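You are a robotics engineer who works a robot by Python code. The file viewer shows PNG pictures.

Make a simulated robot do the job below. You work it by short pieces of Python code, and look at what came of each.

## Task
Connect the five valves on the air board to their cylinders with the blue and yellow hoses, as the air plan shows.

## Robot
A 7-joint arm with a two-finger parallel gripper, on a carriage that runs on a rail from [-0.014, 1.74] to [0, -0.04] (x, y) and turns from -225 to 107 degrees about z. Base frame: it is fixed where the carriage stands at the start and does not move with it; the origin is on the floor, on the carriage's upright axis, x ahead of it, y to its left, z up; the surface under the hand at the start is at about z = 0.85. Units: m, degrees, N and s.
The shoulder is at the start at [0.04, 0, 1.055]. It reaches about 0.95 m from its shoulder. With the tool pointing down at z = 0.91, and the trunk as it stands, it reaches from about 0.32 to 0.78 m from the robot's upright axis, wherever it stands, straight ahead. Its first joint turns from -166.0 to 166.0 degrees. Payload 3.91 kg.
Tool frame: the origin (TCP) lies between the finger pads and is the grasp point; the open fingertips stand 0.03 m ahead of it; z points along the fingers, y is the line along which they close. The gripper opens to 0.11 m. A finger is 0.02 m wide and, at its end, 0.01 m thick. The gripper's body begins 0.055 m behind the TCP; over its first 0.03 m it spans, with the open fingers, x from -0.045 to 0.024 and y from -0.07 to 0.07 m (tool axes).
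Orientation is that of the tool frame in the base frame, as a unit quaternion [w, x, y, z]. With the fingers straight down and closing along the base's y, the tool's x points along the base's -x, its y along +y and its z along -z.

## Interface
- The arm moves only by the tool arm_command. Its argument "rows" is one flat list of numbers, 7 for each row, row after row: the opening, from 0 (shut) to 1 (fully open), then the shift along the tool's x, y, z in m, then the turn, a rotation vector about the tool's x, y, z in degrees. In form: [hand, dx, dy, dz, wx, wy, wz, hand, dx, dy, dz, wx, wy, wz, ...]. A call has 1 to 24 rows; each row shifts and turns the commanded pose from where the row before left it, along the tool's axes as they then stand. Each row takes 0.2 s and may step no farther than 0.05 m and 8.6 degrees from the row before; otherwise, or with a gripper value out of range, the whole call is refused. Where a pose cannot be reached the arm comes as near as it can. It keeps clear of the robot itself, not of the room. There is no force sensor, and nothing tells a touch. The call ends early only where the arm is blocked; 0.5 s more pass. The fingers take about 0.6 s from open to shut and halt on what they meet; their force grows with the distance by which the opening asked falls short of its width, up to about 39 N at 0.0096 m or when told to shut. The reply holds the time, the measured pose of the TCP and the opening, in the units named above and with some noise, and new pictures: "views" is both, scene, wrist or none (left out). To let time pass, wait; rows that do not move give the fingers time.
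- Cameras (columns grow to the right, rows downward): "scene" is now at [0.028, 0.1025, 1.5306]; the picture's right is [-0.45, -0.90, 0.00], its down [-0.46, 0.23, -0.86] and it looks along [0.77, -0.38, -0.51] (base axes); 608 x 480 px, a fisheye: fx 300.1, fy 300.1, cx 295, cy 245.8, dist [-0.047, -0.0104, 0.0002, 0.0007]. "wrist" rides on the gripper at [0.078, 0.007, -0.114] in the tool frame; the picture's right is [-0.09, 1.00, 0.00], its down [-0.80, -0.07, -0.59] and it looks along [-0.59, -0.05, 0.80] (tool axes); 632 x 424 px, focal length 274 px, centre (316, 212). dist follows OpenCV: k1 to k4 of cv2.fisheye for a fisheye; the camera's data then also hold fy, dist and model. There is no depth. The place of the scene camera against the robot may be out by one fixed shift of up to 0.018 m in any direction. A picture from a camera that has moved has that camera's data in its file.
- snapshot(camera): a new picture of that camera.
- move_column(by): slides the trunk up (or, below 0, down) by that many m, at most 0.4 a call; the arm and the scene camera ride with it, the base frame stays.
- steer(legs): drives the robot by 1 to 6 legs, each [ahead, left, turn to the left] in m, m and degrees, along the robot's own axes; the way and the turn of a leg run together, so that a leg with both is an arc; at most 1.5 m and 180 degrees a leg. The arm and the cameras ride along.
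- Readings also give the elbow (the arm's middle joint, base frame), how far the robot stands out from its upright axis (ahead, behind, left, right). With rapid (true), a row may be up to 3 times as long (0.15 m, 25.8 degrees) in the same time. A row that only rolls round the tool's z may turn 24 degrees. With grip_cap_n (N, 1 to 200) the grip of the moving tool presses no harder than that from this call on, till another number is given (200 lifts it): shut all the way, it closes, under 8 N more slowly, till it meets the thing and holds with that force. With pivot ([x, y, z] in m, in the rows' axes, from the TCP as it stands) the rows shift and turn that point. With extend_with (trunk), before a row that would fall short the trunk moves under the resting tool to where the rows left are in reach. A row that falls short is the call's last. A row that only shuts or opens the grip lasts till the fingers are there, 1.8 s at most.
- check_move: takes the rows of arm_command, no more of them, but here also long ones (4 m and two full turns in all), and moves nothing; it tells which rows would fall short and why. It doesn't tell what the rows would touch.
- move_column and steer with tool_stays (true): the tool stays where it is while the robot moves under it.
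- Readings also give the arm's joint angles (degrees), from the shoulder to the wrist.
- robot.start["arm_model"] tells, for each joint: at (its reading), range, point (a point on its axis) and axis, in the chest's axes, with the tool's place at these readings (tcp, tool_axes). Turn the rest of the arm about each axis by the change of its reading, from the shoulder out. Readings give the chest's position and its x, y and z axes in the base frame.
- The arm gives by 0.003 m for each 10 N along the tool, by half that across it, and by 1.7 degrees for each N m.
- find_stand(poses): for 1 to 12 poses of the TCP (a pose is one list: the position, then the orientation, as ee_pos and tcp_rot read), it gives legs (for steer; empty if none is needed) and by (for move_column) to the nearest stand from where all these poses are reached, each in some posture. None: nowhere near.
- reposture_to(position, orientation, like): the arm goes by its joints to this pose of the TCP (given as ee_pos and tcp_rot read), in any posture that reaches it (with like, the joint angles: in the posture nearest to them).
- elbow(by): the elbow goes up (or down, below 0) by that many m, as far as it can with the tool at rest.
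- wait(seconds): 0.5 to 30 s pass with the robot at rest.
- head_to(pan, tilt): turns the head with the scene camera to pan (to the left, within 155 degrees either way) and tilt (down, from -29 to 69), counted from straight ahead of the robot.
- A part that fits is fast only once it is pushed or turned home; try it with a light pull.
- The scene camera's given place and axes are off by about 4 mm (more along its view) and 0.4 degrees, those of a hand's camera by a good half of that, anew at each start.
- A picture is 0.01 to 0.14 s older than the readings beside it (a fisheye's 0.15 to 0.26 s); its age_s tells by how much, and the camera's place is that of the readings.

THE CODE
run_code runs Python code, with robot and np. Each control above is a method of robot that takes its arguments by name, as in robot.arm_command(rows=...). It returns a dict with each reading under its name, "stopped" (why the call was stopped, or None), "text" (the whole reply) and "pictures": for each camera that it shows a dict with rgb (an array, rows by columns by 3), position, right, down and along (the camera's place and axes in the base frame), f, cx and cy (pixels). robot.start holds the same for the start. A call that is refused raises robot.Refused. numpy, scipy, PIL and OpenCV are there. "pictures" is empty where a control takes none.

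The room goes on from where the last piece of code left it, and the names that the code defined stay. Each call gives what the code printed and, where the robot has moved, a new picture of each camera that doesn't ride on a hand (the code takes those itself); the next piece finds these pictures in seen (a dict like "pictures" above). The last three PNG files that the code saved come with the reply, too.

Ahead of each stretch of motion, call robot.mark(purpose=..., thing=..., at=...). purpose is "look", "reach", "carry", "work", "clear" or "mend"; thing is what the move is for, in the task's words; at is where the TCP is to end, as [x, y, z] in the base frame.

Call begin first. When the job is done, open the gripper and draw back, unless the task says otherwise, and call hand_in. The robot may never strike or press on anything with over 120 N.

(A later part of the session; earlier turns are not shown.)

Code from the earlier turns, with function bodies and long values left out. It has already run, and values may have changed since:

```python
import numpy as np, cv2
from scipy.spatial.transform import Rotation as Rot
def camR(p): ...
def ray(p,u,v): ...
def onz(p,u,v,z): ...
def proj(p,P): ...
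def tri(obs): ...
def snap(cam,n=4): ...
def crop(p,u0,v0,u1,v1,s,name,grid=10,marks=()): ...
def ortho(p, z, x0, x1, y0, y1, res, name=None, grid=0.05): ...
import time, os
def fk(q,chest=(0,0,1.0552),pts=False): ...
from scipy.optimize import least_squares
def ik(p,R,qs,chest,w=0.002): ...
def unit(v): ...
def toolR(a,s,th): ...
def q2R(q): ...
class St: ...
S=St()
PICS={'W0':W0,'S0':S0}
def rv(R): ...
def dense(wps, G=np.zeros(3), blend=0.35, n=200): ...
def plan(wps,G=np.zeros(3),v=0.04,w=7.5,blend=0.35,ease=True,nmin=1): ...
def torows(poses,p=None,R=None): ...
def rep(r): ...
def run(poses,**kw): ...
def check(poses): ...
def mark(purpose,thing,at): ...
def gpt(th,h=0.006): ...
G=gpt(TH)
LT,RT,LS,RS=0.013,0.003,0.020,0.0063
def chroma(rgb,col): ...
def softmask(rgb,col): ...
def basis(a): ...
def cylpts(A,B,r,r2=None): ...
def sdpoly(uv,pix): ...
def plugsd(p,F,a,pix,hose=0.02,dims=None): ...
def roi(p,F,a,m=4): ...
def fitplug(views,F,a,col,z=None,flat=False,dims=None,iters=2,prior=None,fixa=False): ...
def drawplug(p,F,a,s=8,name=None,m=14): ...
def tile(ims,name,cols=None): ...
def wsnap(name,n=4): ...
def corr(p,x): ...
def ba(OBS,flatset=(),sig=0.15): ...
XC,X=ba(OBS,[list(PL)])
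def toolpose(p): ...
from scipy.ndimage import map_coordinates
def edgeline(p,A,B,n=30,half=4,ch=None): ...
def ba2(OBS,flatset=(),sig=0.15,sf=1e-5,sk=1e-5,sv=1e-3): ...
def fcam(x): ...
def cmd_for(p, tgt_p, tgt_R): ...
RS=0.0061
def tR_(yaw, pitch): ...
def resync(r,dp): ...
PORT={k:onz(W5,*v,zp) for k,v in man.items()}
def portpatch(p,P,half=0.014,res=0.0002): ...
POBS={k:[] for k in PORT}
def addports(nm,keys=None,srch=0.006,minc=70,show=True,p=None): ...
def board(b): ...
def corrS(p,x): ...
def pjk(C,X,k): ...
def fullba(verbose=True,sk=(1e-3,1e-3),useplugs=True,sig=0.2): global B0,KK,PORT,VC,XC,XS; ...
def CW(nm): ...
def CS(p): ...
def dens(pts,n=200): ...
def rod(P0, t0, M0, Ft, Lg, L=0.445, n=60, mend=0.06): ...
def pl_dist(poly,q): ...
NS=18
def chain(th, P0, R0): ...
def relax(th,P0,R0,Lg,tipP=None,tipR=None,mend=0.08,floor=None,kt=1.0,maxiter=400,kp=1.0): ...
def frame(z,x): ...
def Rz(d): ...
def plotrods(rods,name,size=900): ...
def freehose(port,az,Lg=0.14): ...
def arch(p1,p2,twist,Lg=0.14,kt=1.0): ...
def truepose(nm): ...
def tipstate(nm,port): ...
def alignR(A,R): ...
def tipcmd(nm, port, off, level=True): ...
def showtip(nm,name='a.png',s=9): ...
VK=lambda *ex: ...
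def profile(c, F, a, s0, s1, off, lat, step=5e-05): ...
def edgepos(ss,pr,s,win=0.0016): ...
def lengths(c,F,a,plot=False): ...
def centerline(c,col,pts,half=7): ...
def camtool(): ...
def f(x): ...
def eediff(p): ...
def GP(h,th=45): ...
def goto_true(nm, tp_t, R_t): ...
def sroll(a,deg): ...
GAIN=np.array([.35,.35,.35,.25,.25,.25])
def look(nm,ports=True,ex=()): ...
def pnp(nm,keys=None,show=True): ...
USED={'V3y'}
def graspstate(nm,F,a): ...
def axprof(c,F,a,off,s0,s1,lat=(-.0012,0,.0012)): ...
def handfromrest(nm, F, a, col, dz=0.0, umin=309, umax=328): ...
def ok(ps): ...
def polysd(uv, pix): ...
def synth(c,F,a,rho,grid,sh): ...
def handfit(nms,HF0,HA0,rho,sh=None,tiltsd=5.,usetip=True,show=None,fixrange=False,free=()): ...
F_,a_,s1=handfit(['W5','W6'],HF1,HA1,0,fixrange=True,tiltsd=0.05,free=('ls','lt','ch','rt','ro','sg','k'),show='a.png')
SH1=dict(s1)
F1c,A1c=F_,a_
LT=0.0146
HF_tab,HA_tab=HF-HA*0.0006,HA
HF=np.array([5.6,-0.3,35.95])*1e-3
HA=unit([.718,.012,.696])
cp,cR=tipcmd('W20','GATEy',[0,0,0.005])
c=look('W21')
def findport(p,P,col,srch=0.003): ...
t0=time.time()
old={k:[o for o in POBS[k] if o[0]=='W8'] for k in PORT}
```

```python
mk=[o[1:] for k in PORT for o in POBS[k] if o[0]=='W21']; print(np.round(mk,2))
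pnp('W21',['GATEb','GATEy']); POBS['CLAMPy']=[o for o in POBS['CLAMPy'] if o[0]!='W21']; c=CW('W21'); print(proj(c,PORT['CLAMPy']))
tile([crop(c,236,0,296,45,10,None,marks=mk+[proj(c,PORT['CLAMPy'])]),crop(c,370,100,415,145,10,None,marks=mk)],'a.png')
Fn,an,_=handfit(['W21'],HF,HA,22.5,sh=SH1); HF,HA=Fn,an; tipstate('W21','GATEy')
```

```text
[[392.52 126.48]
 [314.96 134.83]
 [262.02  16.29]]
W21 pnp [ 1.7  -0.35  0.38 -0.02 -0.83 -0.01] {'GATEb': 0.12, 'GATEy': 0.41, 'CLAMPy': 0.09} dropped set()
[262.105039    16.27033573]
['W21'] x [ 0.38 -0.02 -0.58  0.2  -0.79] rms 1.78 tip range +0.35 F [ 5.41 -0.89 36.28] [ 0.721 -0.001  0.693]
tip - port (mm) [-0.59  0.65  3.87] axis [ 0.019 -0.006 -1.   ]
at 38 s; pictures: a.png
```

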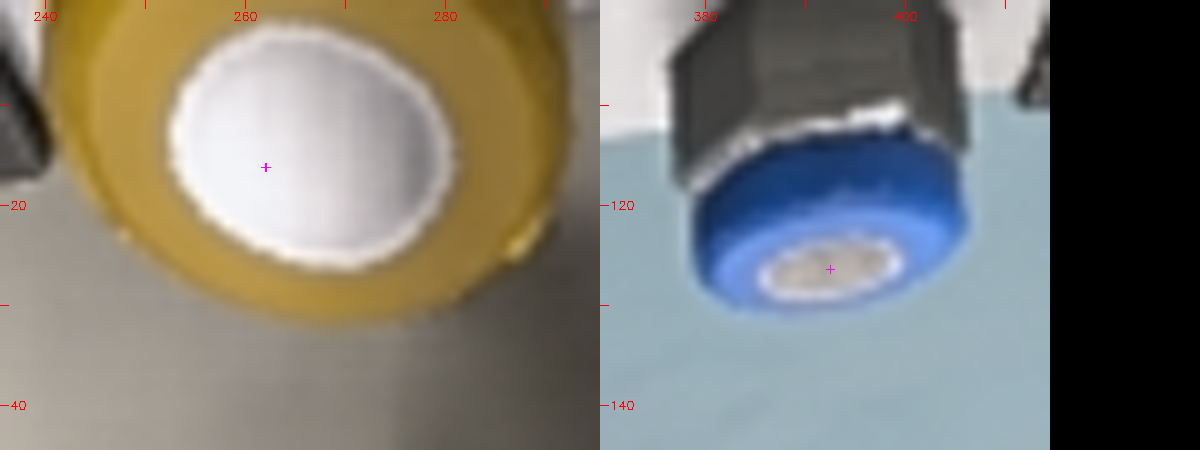

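```python
from numpy.lib.stride_tricks import sliding_window_view as swv
def findport(p,P,col,srch=0.003):
    res=0.00025; n=19; im,xs=portpatch(p,P,(n+int(srch/res)+2)*res,res); im=im.astype(np.float32)
    t=np.arange(-n,n+1)*res; Y,X=np.meshgrid(t,t); rr=np.hypot(X,Y); w=np.clip((0.0048-rr)/0.0008,0,1).astype(np.float32); w/=w.sum()
    chs=[im@np.float32([.3,.59,.11]),0.5*(im[...,0]-im[...,2])*(1 if col=='y' else -1)]
    k=(((rr>0.004)&(rr<0.0048))/((rr>0.004)&(rr<0.0048)).sum()-(rr<0.002)/(rr<0.002).sum()).astype(np.float32); con=cv2.matchTemplate(chs[1],k,cv2.TM_CCORR); best=None
    for ch in chs:
        ch=ch-ch.mean(); q=swv(ch,(2*n+1,2*n+1)); mu=cv2.matchTemplate(ch,w,cv2.TM_CCORR); tot=cv2.matchTemplate(ch*ch,w,cv2.TM_CCORR)-mu**2
        cr=np.einsum('ijkl,ijkl,kl->ij',q,q[:,:,::-1,::-1],w)-mu**2; sc=((tot-cr)/2+1)/(tot+1)
        s2=np.where(con>4,sc,1); i,j=np.unravel_index(s2.argmin(),sc.shape); N=len(sc)
        if not(0<i<N-1 and 0<j<N-1) or s2[i,j]>0.12: continue
        A=sc[i-1:i+2,j-1:j+2]; g_=np.array([A[2,1]-A[0,1],A[1,2]-A[1,0]])/2; h=(A[2,2]-A[2,0]-A[0,2]+A[0,0])/4
        d=-np.linalg.solve([[A[2,1]-2*A[1,1]+A[0,1],h],[h,A[1,2]-2*A[1,1]+A[1,0]]],g_)
        if np.abs(d).max()>1.5: continue
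        if best is None or sc[i,j]<best[0]: best=(sc[i,j],np.array([P[0]+xs[n]+(i+d[0])*res,P[1]+xs[n]+(j+d[1])*res,P[2]]),tot[i,j])
    return (None,0,0) if best is None else (best[1],100*(1-best[0]),best[2])
def pnp(nm,keys=None,show=True):
    p=PICS[nm]; x0=GAIN*eediff(p); VC[nm]=x0; bad=set()
    for k in PORT: POBS[k]=[o for o in POBS[k] if o[0]!=nm]
    keys=list(keys or PORT)
    for it in range(3):
        addports(nm,[k for k in keys if k not in bad],srch=0.003 if it==0 else 0.0012,show=False,p=CW(nm))
        for k in bad: POBS[k]=[o for o in POBS[k] if o[0]!=nm]
        ob=[(k,o[1],o[2]) for k in PORT for o in POBS[k] if o[0]==nm]
        if not ob: print(nm,'no ports'); VC[nm]=x0; return
        X=np.array([PORT[o[0]] for o in ob]); uv=np.array([o[1:] for o in ob]); rg=np.linalg.norm(X-p['position'],axis=1); sg=np.hypot(0.08,0.00008*274/rg)[:,None]
        def f(x):
            e=(proj(corr(p,XC+x),X)-uv)/sg; return np.r_[(e/(1+(e**2).sum(1,keepdims=True)/4)**.25).ravel(),(x-x0)/[.45,.45,.45,.06,.06,.06]]
        s=least_squares(f,x0); VC[nm]=s.x
        e=np.hypot(*(proj(CW(nm),X)-uv).T); en=e/sg[:,0]
        if it<2 and en.max()>3.5: bad|={o[0] for o,d in zip(ob,en) if d>max(3.5,en.max()*0.6)}
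    if show: print(nm,'pnp',(s.x-x0).round(2),{o[0]:round(float(d),2) for o,d in zip(ob,e)},'dropped',bad or '')
t0=time.time(); pnp('W21'); pnp('W20'); pnp('W8'); print(time.time()-t0); print([o for k in PORT for o in POBS[k] if o[0]=='W21'])
tipstate('W21','GATEy')
```

```text
W21 pnp [-0.83  0.02  0.29  0.03  0.   -0.05] {'GATEb': 0.22, 'GATEy': 0.04, 'CLAMPy': 0.18} dropped 
W20 pnp [ 0.51 -0.2   0.18  0.01  0.03  0.  ] {'GATEb': 0.09, 'GATEy': 0.13} dropped 
W8 pnp [ 0.21  0.05  0.7  -0.01  0.02  0.  ] {'V1b': 0.12, 'V1y': 0.05, 'V2b': 0.02, 'V2y': 0.08, 'V3b': 0.02, 'V3y': 0.05, 'V4b': 0.06, 'V4y': 0.05, 'V5b': 0.08, 'V5y': 0.07} dropped {'SHUTTLEy'}
0.7361202239990234
[('W21', np.float64(392.50700696548654), np.float64(126.6506416491935)), ('W21', np.float64(314.98294540103973), np.float64(134.79952492574677)), ('W21', np.float64(266.8455617021894), np.float64(14.794796050860953))]
tip - port (mm) [-0.46  0.56  4.11] axis [ 0.018 -0.006 -1.   ]
at 38 s; pictures: none, as the robot has not moved
```

```python
def enter(nm,port,nm2,depth=0.0045,bias=(0,0)):
    cp,cR=tipcmd(nm,port,[bias[0],bias[1],0.0015],level=False)
    run([(cp,cR,0),(cp+[0,0,-0.0015-depth/2],cR,0),(cp+[0,0,-0.0015-depth],cR,0)])
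    c=look(nm2,ex=(port,)); d,A=tipstate(nm2,port); crop(c,296,122,340,172,14,'a.png',marks=[proj(c,PORT[port])]); return d
mark('work','yellow hose into the GATE cylinder',S.p+[0,0,-0.018])
d=enter('W21','GATEy','W22')
```

```text
tip - port (mm) [-0.46  0.56  4.11] axis [ 0.018 -0.006 -1.   ]
t 38.8 ee [0.7106, 0.4674, 0.9427] err mm [-1.6 -3.2  2.5] deg [ 0.15  0.01 -0.01] w 0.0115 q [-4.9, 55.4, 24.0, 54.6, 27.1, 56.4, -81.7] chest [-0.0016, 0.1396, 0.9662]  
W22 pnp [-0.35 -0.3   1.65  0.03  0.01 -0.03] {'GATEb': 0.18, 'CLAMPb': 0.25, 'CLAMPy': 0.16} dropped 
tip - port (mm) [-0.1  -0.89 -3.38] axis [ 0.018 -0.005 -1.   ]
at 39 s; pictures: scene, a.png
```

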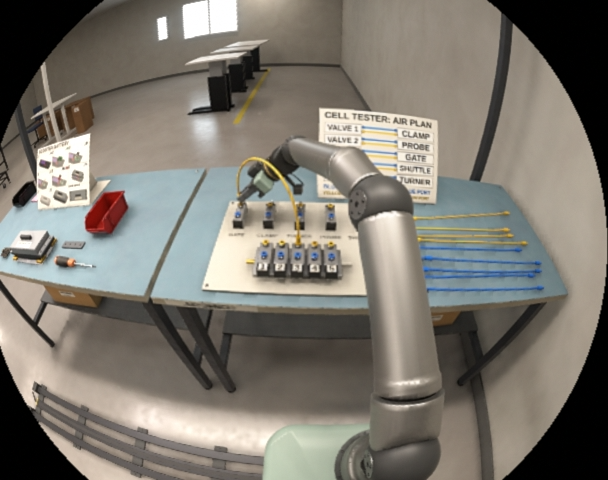

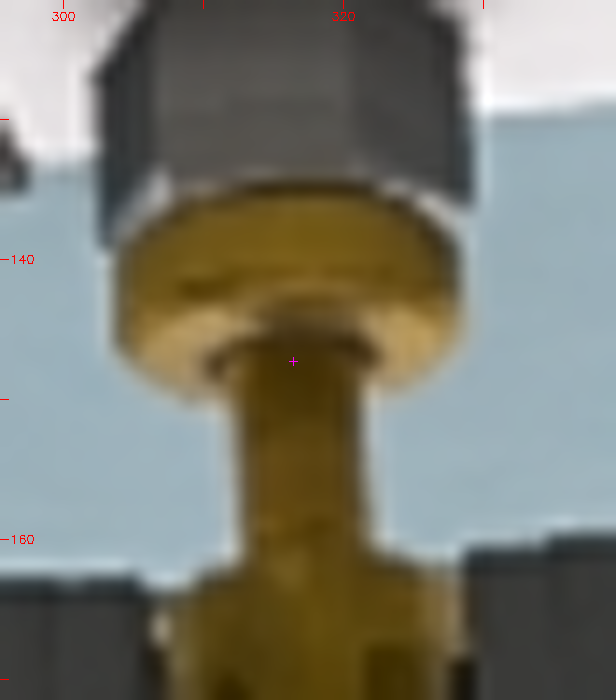

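```python
def home(nm,port,nm2,depth0=0.0045,over=0.0073,pull=0.0025):
    p0=S.p.copy(); dz=0.0135+over-depth0
    run([(p0+[0,0,-dz*f_],S.R,0) for f_ in (0.3,0.6,0.85,1,1,1)]+[(p0+[0,0,-dz+(over+pull)*f_],S.R,0) for f_ in (0.6,1)])
    c=look(nm2,ex=(port,)); d,A=tipstate(nm2,port); crop(c,290,135,346,205,12,'a.png',marks=[proj(c,PORT[port])])
    tp,tR=truepose(nm2); T=tR.T@(PORT[port]+[0,0,0.0011]-tp); w=unit(HF-camtool()['position']); print('seat vs in-hand estimate: range %+.2f mm'%((T-HF)@w*1e3),((T-HF)*1e3).round(2))
    return d
d=home('W22','GATEy','W23')
```

```text
t 40.8 ee [0.7111, 0.4686, 0.9323] err mm [-1.1 -2.  -1.4] deg [-0.17  0.21 -0.02] w 0.0115 q [-5.0, 55.9, 24.0, 55.0, 26.9, 55.9, -81.9] chest [-0.0012, 0.1398, 0.9659]  
W23 pnp [-1.27  0.14  1.01 -0.02 -0.03 -0.04] {'GATEb': 0.01, 'CLAMPb': 0.23, 'CLAMPy': 0.17} dropped 
tip - port (mm) [  0.1   -0.88 -13.42] axis [ 0.014 -0.011 -1.   ]
seat vs in-hand estimate: range +0.72 mm [-0.46 -0.04  0.58]
at 41 s; pictures: scene, a.png
```

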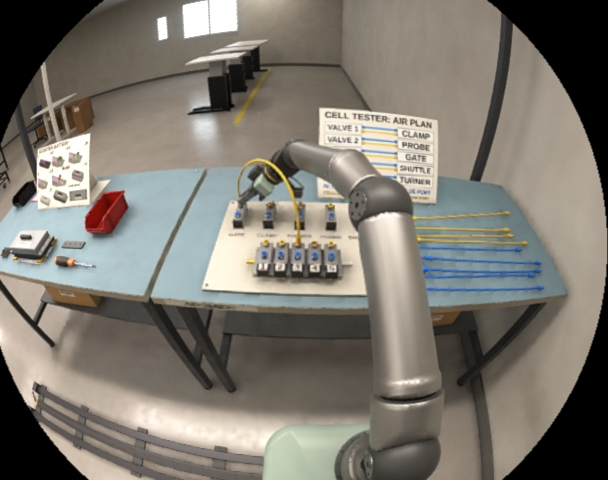

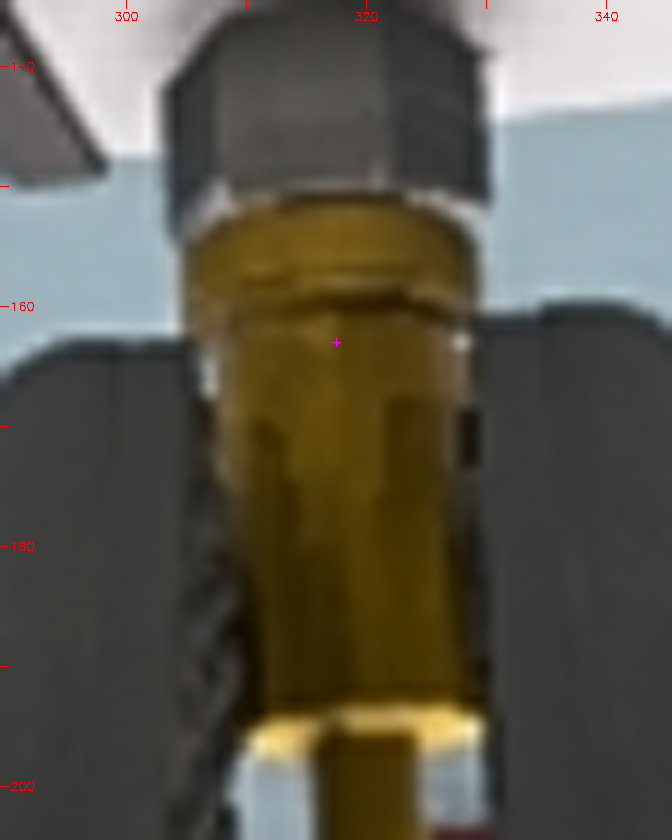

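```python
USED|={'GATEy'}
def Rroll(R,deg): return R@Rot.from_euler('z',deg,degrees=True).as_matrix()
def release(thing,w=0.024,pull=0.0025):
    mark('clear',thing,S.p-S.R[:,2]*0.05); p_=S.p+[0,0,-pull]
    return [(p_,S.R,w),(p_,S.R,w)]
def seq(*parts):
    # chain pose lists, each planned from the end of the one before
    sv=(S.p,S.R,S.w); out=[]
    for f in parts:
        ps=f() if callable(f) else f; out+=ps; S.p,S.R,S.w=ps[-1]
    S.p,S.R,S.w=sv; return out
F=np.array([0.6464,0.0381,0.8563]); a=unit([-0.058,0.998,0]); R=toolR(a,(0,0,1),45); tgt=F-a*0.0138-R@GP(0.005)
R0=S.R.copy(); p0=S.p.copy(); z=R0[:,2]
wps=[(p0+[0.0,-0.05,0.025],R0,0.026),(np.array([.715,.32,1.01]),R0,0.026),(np.array([.69,.19,1.03]),Rroll(R0,60),0.026),(np.array([.66,.07,1.0]),Rroll(R,-50),0.024),(tgt+[0,-0.01,0.035],R,0.022)]
rel=release('yellow hose'); ps=seq(rel,lambda:plan(wps,G,w=8.3)); print(len(ps))
if ok(ps):
    run(rel); mark('reach','second yellow hose',tgt); run(ps[2:]); c=look('W24',ports=False)
    F,a,ii=fitplug([c],F,a,'y',z=.8563,flat=True); print(F,a,ii); crop(c,0,0,632,270,2,'w.png',grid=50)
    S24=PICS['S24']=snap('scene',4); crop(S24,215,130,400,280,7,'a.png')
```

```text
28
t 41.3 ee [0.7123, 0.4701, 0.933] err mm [ 0.1 -0.5  1.8] deg [0.12 0.27 0.01] w 0.0244 q [-4.8, 56.1, 24.2, 55.0, 27.1, 55.7, -82.2] chest [-0.0013, 0.1399, 0.9661]  
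t 46.6 ee [0.6511, 0.0189, 0.9347] err mm [-0.1  1.5 -0.4] deg [ 0.33 -0.06 -0.28] w 0.0227 q [21.1, 52.1, -4.6, 58.2, 42.8, 94.2, 43.4] chest [-0.0005, 0.1398, 0.9648]  
t 47.4 ee [0.6469, 0.0007, 0.9152] err mm [-1.6  0.8  1.7] deg [0.43 0.18 0.08] w 0.0227 q [21.7, 54.6, -6.7, 57.1, 43.6, 95.0, 53.2] chest [-0.0004, 0.1398, 0.9648]  
[0.64659851 0.03852101 0.85629929] [-0.06209751  0.99807008 -0.0000862 ] {'rms': 0.084, 'grow': array([0.27])}
at 47 s; pictures: scene, w.png, a.png
```

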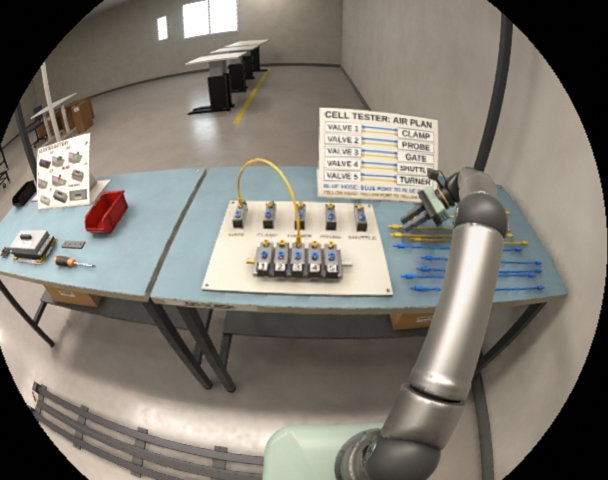

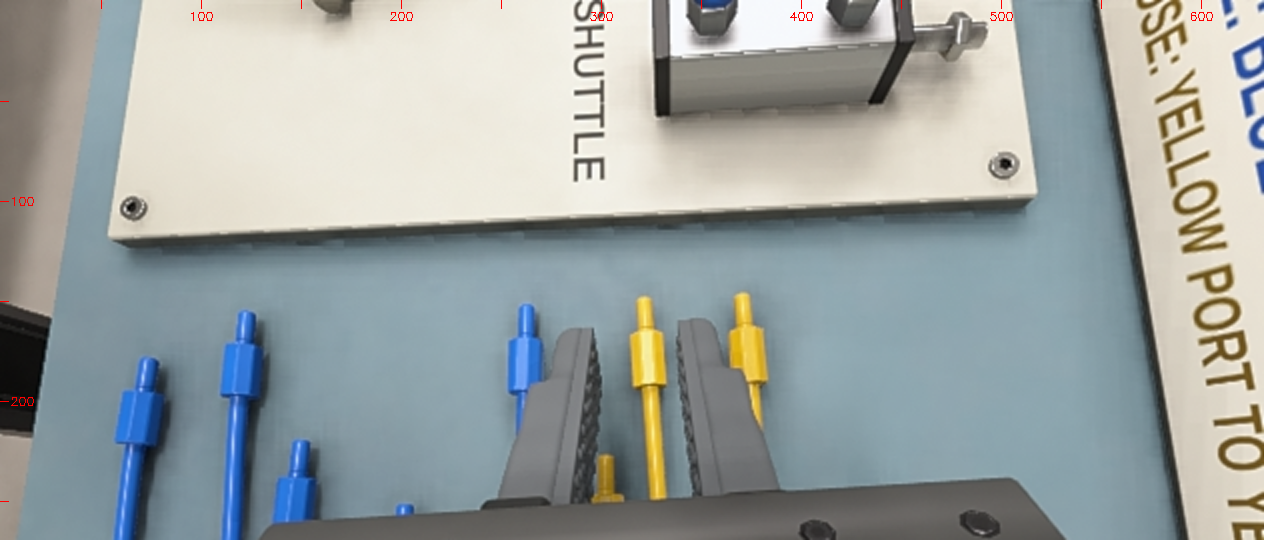

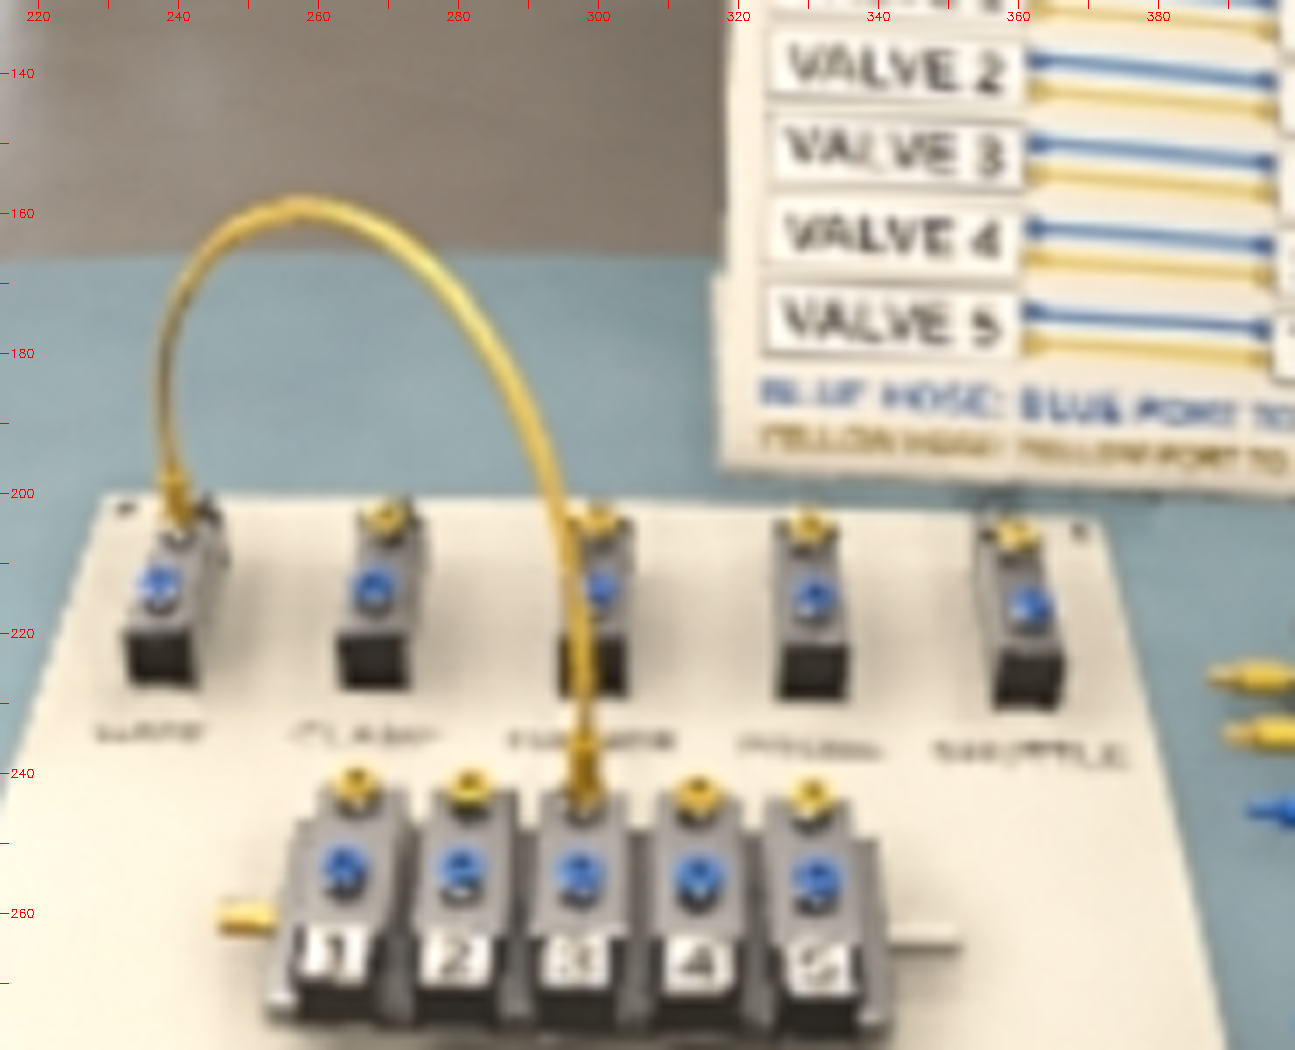

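```python
def grasp(nm,nm2,F,a,s,col,h=0.005,along=0.0138,w=0.02,th=45,lead=0.012,dz=0.0):
    global HF,HA,HF_tab,HA_tab
    R=toolR(a,s,th); tgt=F-a*along-R@GP(h,th); cp,cR=goto_true(nm,tgt,R); s=unit(s)
    ps=plan([(cp+s*lead,cR,w),(cp,cR,w)],G,v=0.015,blend=0.2)
    run(ps+[(cp,cR,w),(cp,cR,0.0)]); c=look(nm2,ports=False); graspstate(nm2,F,a)
    HF,HA,F1,a1=handfromrest(nm2,F,a,col,dz=dz); HF_tab,HA_tab=HF,HA; drawplug(c,F1,a1,name='a.png',m=20)
grasp('W24','W25',F,a,(0,0,1),'y')
cs=CS(S24); ap=np.array([(175,480),(163,380),(185,280),(240,220),(300,205),(380,225),(470,300),(540,440),(575,600),(585,720)])/7+[214.5,129.5]
for tw in (0,-120,-250):
    for L_ in (0.13,0.16):
        P=arch('V3y','GATEy',tw,L_); print(tw,L_,np.round([pl_dist(proj(cs,P),q) for q in ap],1),P[:,2].max().round(3))
for lean in (10,25,45):
    th=np.zeros((NS+1,3)); th[:,1]=0.12; R0=Rz(-90)@Rot.from_euler('y',lean,degrees=True).as_matrix()
    t_,P,Rs=relax(th,np.array([0,0,2.]),R0,0.145); print(lean,(P[-1]-[0,0,2]).round(3),Rs[-1][:,2].round(2),(P[:,2].max()-2).round(3))
```

```text
t 49.0 ee [0.6496, 0.0098, 0.878] err mm [-0.1 -1.4  0.3] deg [0.09 0.19 0.16] w 0.0109 q [20.7, 56.3, -6.5, 59.4, 43.4, 91.1, 51.1] chest [-0.0005, 0.1397, 0.9648]  
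h 5.2  along 15.4  lateral -1.0  axis [0.71  0.002 0.704] corner z 0.8511
in hand [ 5.29 -0.79 36.34] [0.71  0.009 0.704] {'rms': 0.09, 'grow': array([0.18])}
0 0.13 [0.9 0.4 0.9 0.4 3.2 5.7 6.9 4.6 1.7 1. ] 1.083
0 0.16 [0.8 0.3 0.8 0.1 2.9 5.4 6.8 4.6 1.7 1. ] 1.084
-120 0.13 [0.7 0.3 0.3 0.4 2.  4.5 6.2 4.5 1.8 1. ] 1.083
-120 0.16 [0.7 0.3 0.2 0.2 2.1 4.7 6.5 4.8 2.  1. ] 1.084
-250 0.13 [0.5 1.4 2.7 1.8 0.8 1.6 3.6 3.4 1.7 1. ] 1.083
-250 0.16 [0.5 1.2 1.8 0.9 0.7 3.3 5.7 4.9 2.3 1. ] 1.084
10 [ 0.    -0.198 -0.318] [ 0.   -0.13 -0.99] 0.037
25 [ 0.    -0.191 -0.342] [ 0.   -0.11 -0.99] 0.026
45 [ 0.    -0.177 -0.373] [ 0.   -0.09 -1.  ] 0.013
at 49 s; pictures: scene, a.png
```

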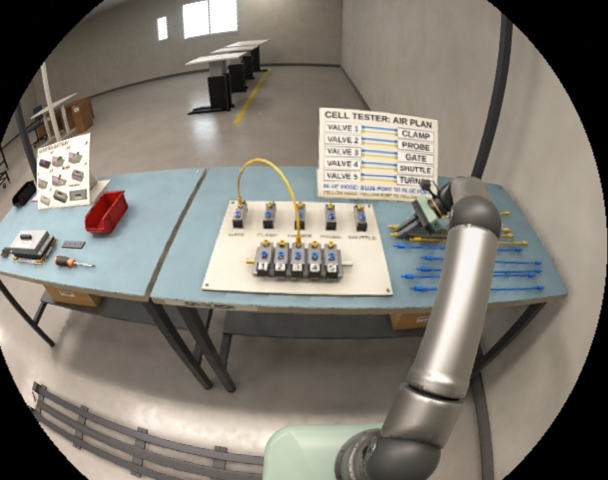

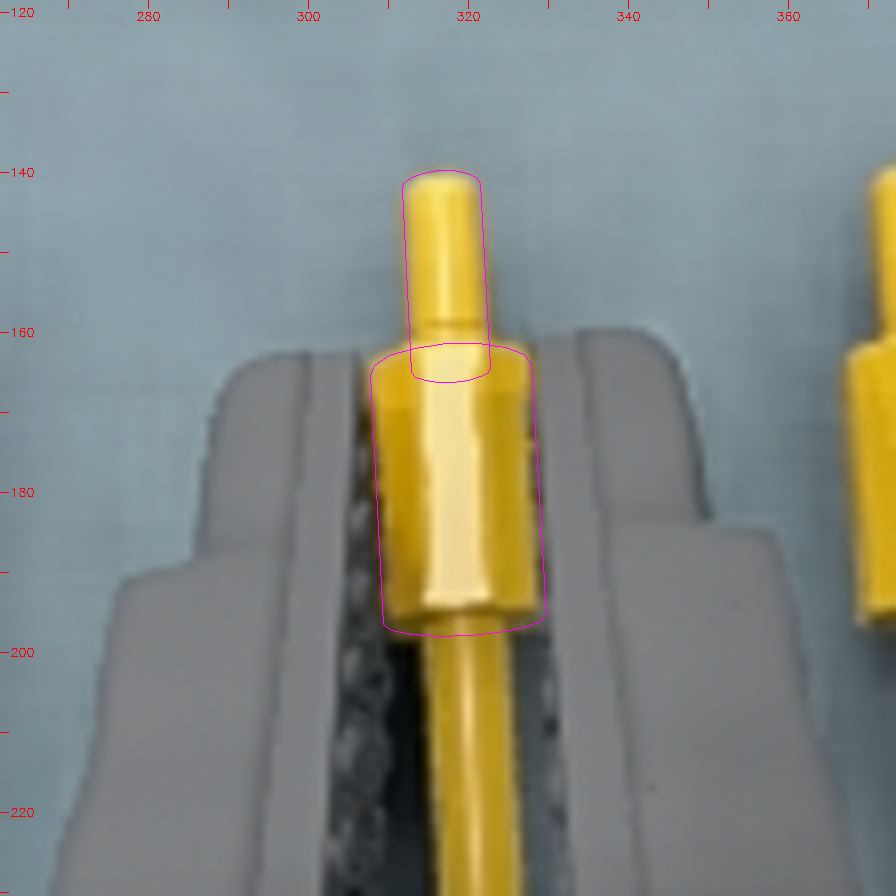

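```python
def Rc_(tilt,yaw,pitch=45): return Rot.from_euler('x',tilt,degrees=True).as_matrix()@tR_(yaw,pitch)
def at(g,R,w=0): return (np.array(g)-R@G,R,w)
def above(port,yaw,back=0.03,up=0.045,pitch=45):
    R=tR_(yaw,pitch); d=np.array([np.cos(np.radians(yaw)),np.sin(np.radians(yaw)),0]); return (PORT[port]-d*back+[0,0,up]-R@(HF+HA*LT),R,0)
def inhand(nm,rho=0,show='b.png',wt=0.5,bias=0.0005):
    # range: mean of the picture fit and the resting estimate
    global HF,HA
    Fn,an,_=handfit([nm],HF_tab,HA_tab,rho,sh=SH1,show=show); w=unit(Fn-camtool()['position']); dT=((Fn+an*LT)-(HF_tab+HA_tab*LT))@w
    HF=Fn+w*(-dT*(1-wt)+bias); HA=an
wps=[(S.p+[0,0,0.035],S.R,0),at((.63,.03,1.03),Rc_(65,-85)),at((.565,.035,1.20),Rc_(35,-65)),at((.545,.12,1.185),Rc_(25,-40)),at((.53,.27,1.10),Rc_(10,-15)),above('V1y',0)]
ps=plan(wps,G,v=0.045,w=8.3); print(len(ps))
if ok(ps):
    mark('carry','yellow hose to valve 1',PORT['V1y']-tR_(0,45)@HF)
    run(ps); c=look('W26'); inhand('W26'); tipstate('W26','V1y'); crop(c,0,0,632,270,2,'w.png',grid=50)
```

```text
20
t 53.5 ee [0.4914, 0.3947, 1.0034] err mm [-0.6  0.4  2.7] deg [ 0.09  0.23 -0.21] w 0.0109 q [-28.7, 8.1, 11.9, 119.3, -64.3, 32.0, 90.6] chest [-0.0004, 0.1396, 0.9648]  
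W26 pnp [-0.06  0.   -0.16  0.07  0.11  0.03] {'V1b': 0.06, 'V1y': 0.15, 'V2b': 0.06, 'V2y': 0.08, 'V3b': 0.12, 'TURNERb': 0.3, 'V4b': 0.18, 'V4y': 0.13, 'PROBEy': 0.23, 'V5b': 0.07, 'SHUTTLEb': 0.23, 'V5y': 0.18, 'SHUTTLEy': 0.14} dropped {'GATEb', 'CLAMPb', 'PROBEb'}
['W26'] x [-1.18 -0.17  0.17  1.26 -0.52] rms 2.06 tip range -1.49 F [ 5.67 -0.58 35.22] [ 0.726 -0.     0.688]
tip - port (mm) [-32.08   0.59  48.32] axis [-0.031  0.003 -1.   ]
at 54 s; pictures: scene, b.png, w.png
```

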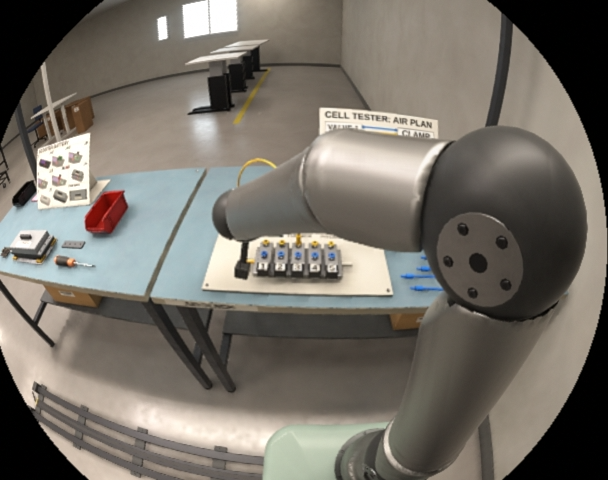

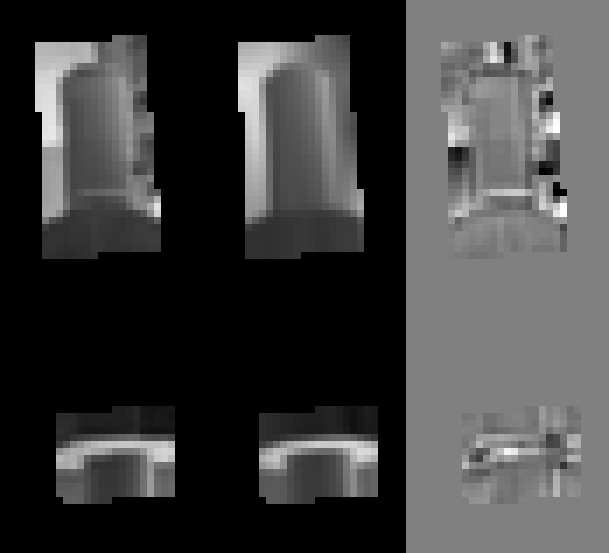

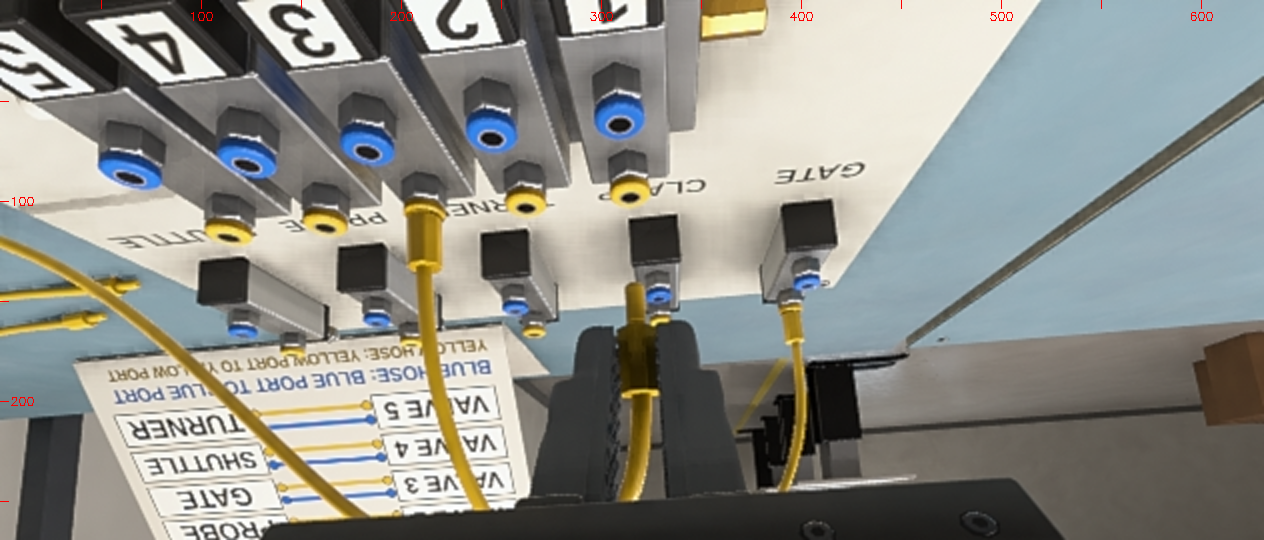

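```python
def hover(nm,port,nm2,rho=0,wt=0.4,bias=0.0005):
    cp,cR=tipcmd(nm,port,[0,0,0.0055]); d=cp-S.p; mid=cp-d*[0.15,0.15,0.3]
    run(plan([(mid,cR,0),(cp,cR,0)],v=0.025)); c=look(nm2); inhand(nm2,rho,wt=wt,bias=bias); d,A=tipstate(nm2,port); showtip(nm2,s=7); return d
inhand('W26',wt=0.3,show=None)
d=hover('W26','V1y','W27')
```

```text
['W26'] x [-1.18 -0.17  0.17  1.26 -0.52] rms 2.06 tip range -1.49 F [ 5.67 -0.58 35.22] [ 0.726 -0.     0.688]
tip - port (mm) [-31.8    0.58  48.22] axis [-0.031  0.003 -1.   ]
t 54.7 ee [0.5232, 0.3933, 0.9574] err mm [ 0.7 -0.6  0.1] deg [ 0.44 -0.15 -0.27] w 0.0109 q [-33.6, 15.1, 4.2, 119.3, -80.2, 27.7, 106.3] chest [-0.0004, 0.1397, 0.9651]  
W27 pnp [ 0.41 -0.12 -0.64 -0.02  0.01 -0.01] {'V1b': 0.14, 'V1y': 0.1, 'V2b': 0.01, 'V2y': 0.08, 'V3b': 0.07, 'V4b': 0.03, 'V4y': 0.03, 'V5y': 0.05} dropped {'PROBEb'}
['W27'] x [-2.09 -0.11  0.21  1.01 -0.4 ] rms 2.09 tip range -2.34 F [ 6.13 -0.5  34.42] [0.723 0.002 0.691]
tip - port (mm) [0.64 0.06 3.91] axis [ 0.013  0.006 -1.   ]
at 55 s; pictures: scene, b.png, a.png
```

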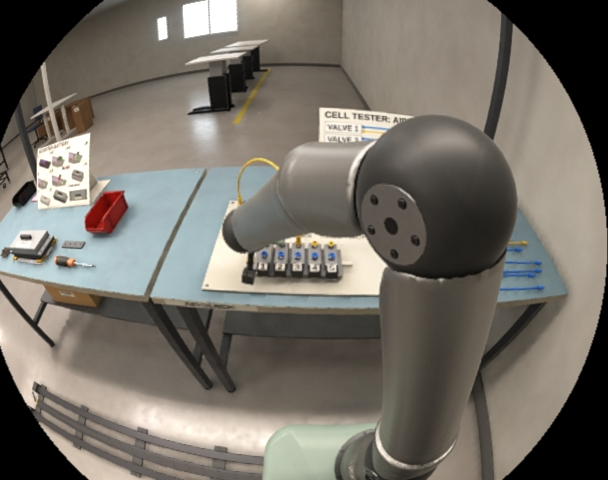

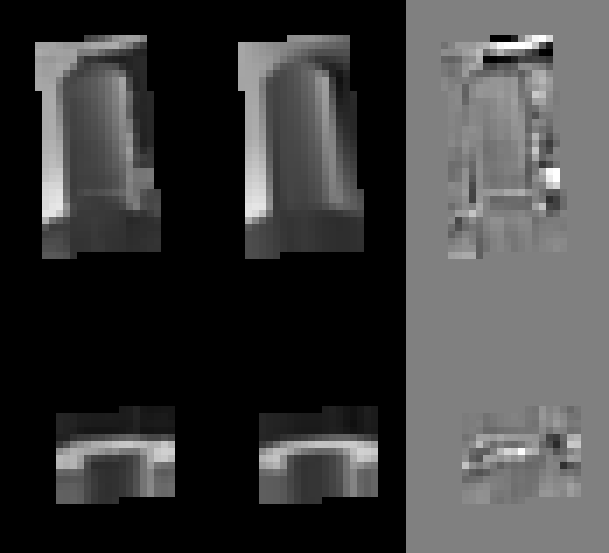

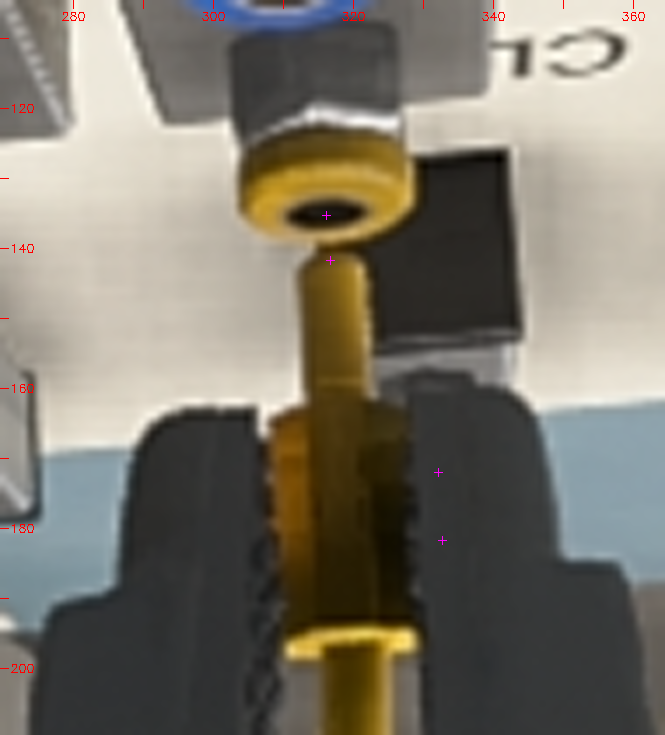

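```python
inhand('W27',wt=0.15,bias=0.0004,show=None)
mark('work','yellow hose into valve 1',S.p+[0,0,-0.018])
d=enter('W27','V1y','W28')
if d[2]<-0.0018: d=home('W28','V1y','W29')
```

```text
['W27'] x [-2.09 -0.11  0.21  1.01 -0.4 ] rms 2.09 tip range -2.34 F [ 6.13 -0.5  34.42] [0.723 0.002 0.691]
tip - port (mm) [1.11 0.04 3.77] axis [ 0.013  0.006 -1.   ]
t 56.2 ee [0.5216, 0.393, 0.9514] err mm [ 0.2 -0.9  2.4] deg [ 0.62 -0.26  0.19] w 0.0109 q [-33.9, 15.6, 3.8, 120.0, -83.1, 27.3, 109.2] chest [-0.0003, 0.1398, 0.9651]  
W28 pnp [ 0.33  0.13 -0.28 -0.04  0.04 -0.07] {'V1b': 0.1, 'V2b': 0.08, 'V2y': 0.04, 'V3b': 0.04, 'V4b': 0.14, 'V4y': 0.16, 'V5y': 0.11} dropped {'TURNERy', 'PROBEb'}
tip - port (mm) [ 1.02  0.   -2.47] axis [ 0.017  0.009 -1.   ]
t 58.3 ee [0.5224, 0.3929, 0.9395] err mm [ 1. -1. -3.] deg [0.15 0.46 0.11] w 0.0109 q [-34.0, 16.7, 3.6, 120.1, -84.1, 27.0, 110.3] chest [0.0008, 0.1398, 0.9655]  
W29 pnp [-0.11  0.38  0.64 -0.06  0.02 -0.07] {'V1b': 0.23, 'V2b': 0.03, 'V2y': 0.22, 'V3b': 0.13, 'V4b': 0.02, 'V4y': 0.12} dropped {'TURNERy', 'V5y', 'GATEb'}
tip - port (mm) [  1.43   0.04 -14.16] axis [ 0.005  0.003 -1.   ]
seat vs in-hand estimate: range -1.49 mm [ 0.46  0.01 -1.44]
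at 58 s; pictures: scene, a.png
```

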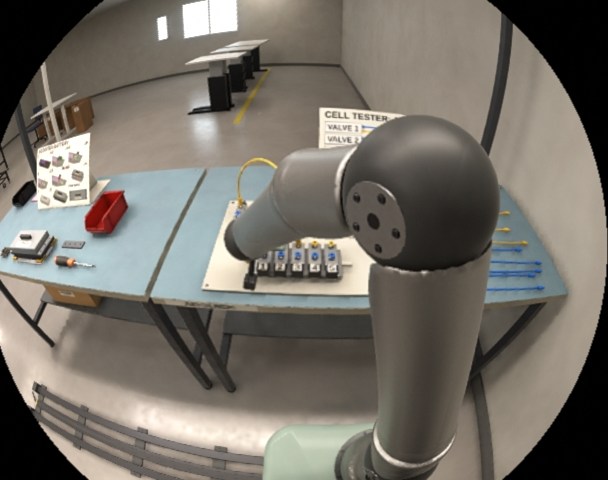

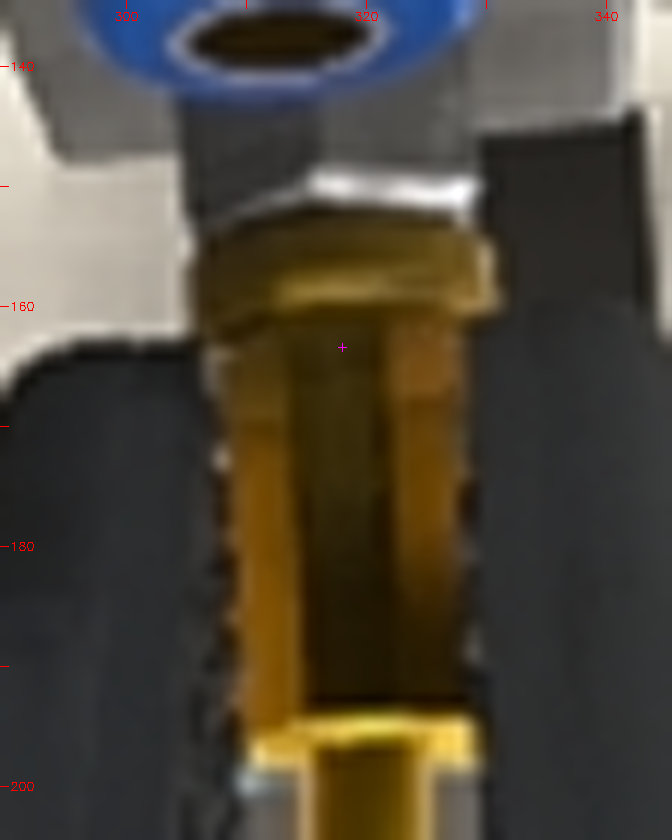

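```python
USED|={'V1y'}
rel=release('yellow hose'); p0=S.p.copy(); R0=S.R.copy()
wps=[(p0+[-0.045,0,0.03],R0,0.026),(np.array([0.455,0.32,1.085]),tR_(22,28),0.028),(np.array([0.50,0.18,1.10]),tR_(60,3),0.028),(np.array([0.54,0.085,1.03]),tR_(90,-18),0.028)]
ps=seq(rel,lambda:plan(wps,G,v=0.045,w=8.3)); print(len(ps))
if ok(ps):
    run(rel); mark('reach','free end of the yellow hose',[0.55,0.04,0.885]); run(ps[2:]); c=look('W30',ports=False); crop(c,0,0,632,270,2,'w.png',grid=50)
    S30=PICS['S30']=snap('scene',4); crop(S30,215,140,455,300,5,'a.png')
```

```text
18
t 58.9 ee [0.5189, 0.3929, 0.9425] err mm [-2.5 -1.   2.5] deg [ 0.26 -0.15  0.15] w 0.0237 q [-34.2, 16.4, 3.5, 120.6, -85.3, 27.1, 111.6] chest [-0.0012, 0.1407, 0.9646]  
t 62.6 ee [0.5386, 0.0832, 1.0311] err mm [-1.4 -1.8  1.1] deg [0.02 0.28 0.2 ] w 0.0277 q [-10.7, 17.8, -12.5, 93.0, -15.1, 70.1, -86.2] chest [-0.0011, 0.1409, 0.9646]
at 63 s; pictures: scene, w.png, a.png
```

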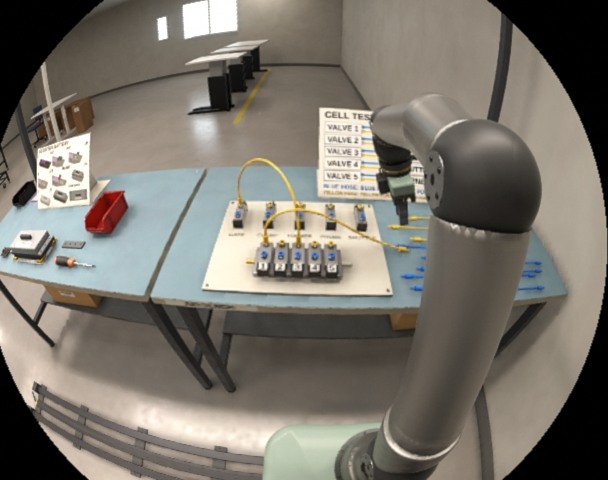

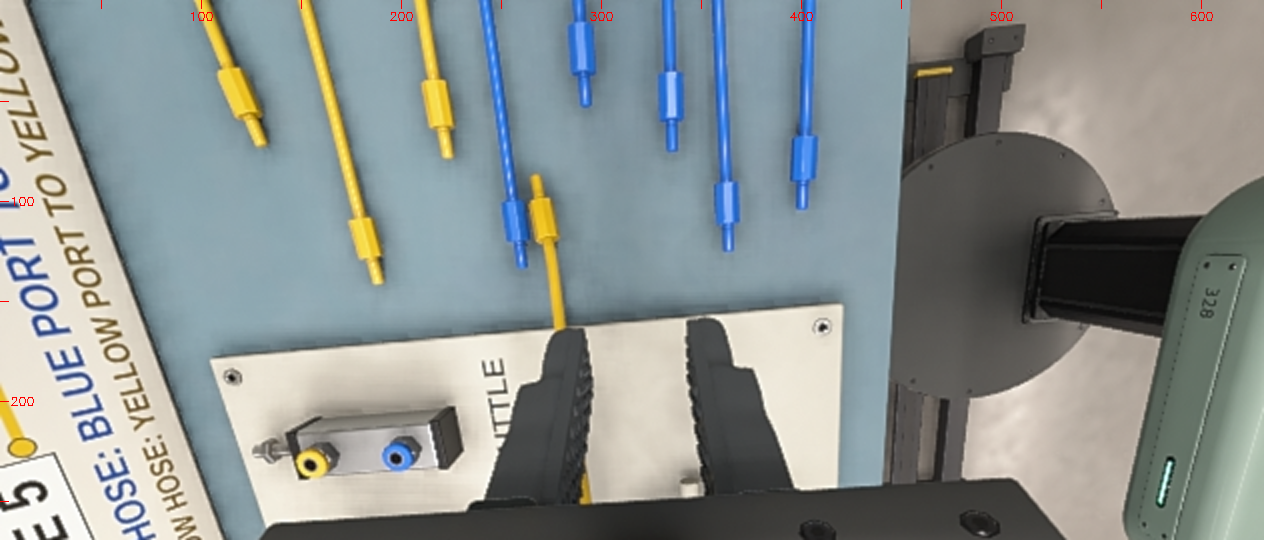

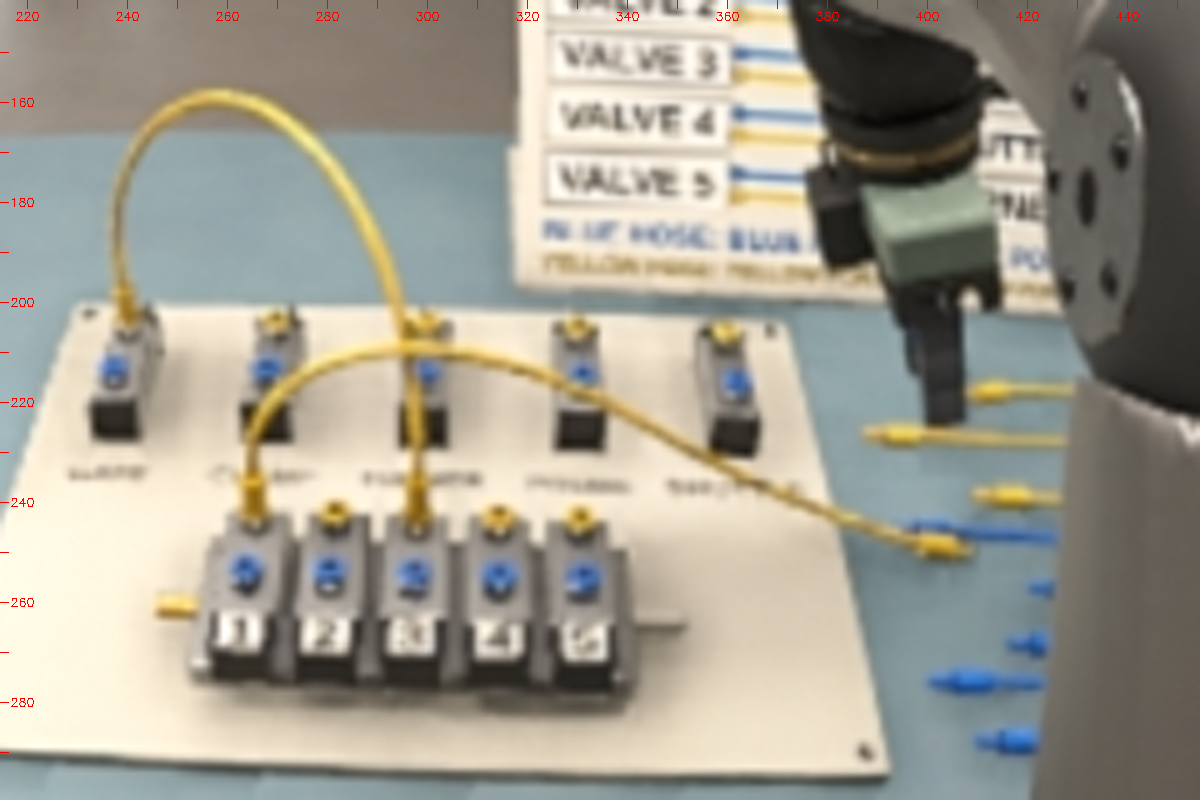

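```python
LT_,LS_=0.0142,0.0196
def freefit(cs_,F,a,col,ztip=0.8531,sd=2e4):
    return fitplug(cs_,F,a,col,dims=(LT_,RT,LS_,RS),prior=lambda F_,a_:[((F_+a_*LT_)[2]-ztip)*sd])
c=CW('W30'); T=onz(c,267.3,88,.853); Rr=onz(c,273,119,.864); a=unit(T-Rr); print(T,a)
F,a,ii=freefit([c],T-a*LT_,a,'y'); print(F,a,np.degrees(np.arcsin(-a[2])),ii)
Fb,ab,ii=fitplug([c],(.601,.037,.8563),(0,1,0),'b',z=.8563,flat=True); print('B5',Fb,ab)
cs=CS(S30); tr=dens(centerline(c,'y',[(274.5,125),(276,137),(277.5,149),(279,160)]),60)
def tracefit(cs,col,P0,P1,n=8,half=3):
    uv=proj(cs,np.linspace(P0,P1,n)); ch=chroma(cs['rgb'],col); out=[]; d=unit(uv[-1]-uv[0]); nn=np.array([-d[1],d[0]]); ss=np.arange(-half,half+.01,.1)
    for q in uv:
        w=map_coordinates(ch,[q[1]+ss*nn[1],q[0]+ss*nn[0]],order=3); w=np.clip(w-(w.max()+w.min())/2,0,None); out.append(q+nn*(w*ss).sum()/w.sum())
    return np.array(out)
for q in tracefit(cs,'y',F-a*0.025,F-a*0.07,5):
    best=min((tri([(cs,*q),(c,*w)]) for w in tr),key=lambda t:np.abs(t[1]).sum()); print(best[0].round(4),np.abs(best[1]).sum().round(2))
tile([drawplug(c,F,a,s=8,m=20),crop(cs,370,225,420,260,12,None,marks=proj(cs,np.array([F+a*LT_,F,F-a*.02,F-a*.05,Fb])))],'a.png')
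```

```text
[0.58876683 0.00610612 0.853     ] [ 0.11652312 -0.9364381  -0.33091697]
[0.58673559 0.01949195 0.85920622] [ 0.13977308 -0.89193763 -0.43001249] 25.468353099415975 {'rms': 0.059, 'grow': array([0.3])}
B5 [0.60177789 0.03665568 0.85629999] [-0.00728802  0.99997344  0.0000236 ]
[0.5833 0.0426 0.8667] 1.29
[0.5828 0.0515 0.8697] 0.04
[0.5819 0.0614 0.8741] 0.18
[0.5813 0.0708 0.8781] 0.18
[0.5815 0.0789 0.8809] 2.51
at 63 s; pictures: a.png
```

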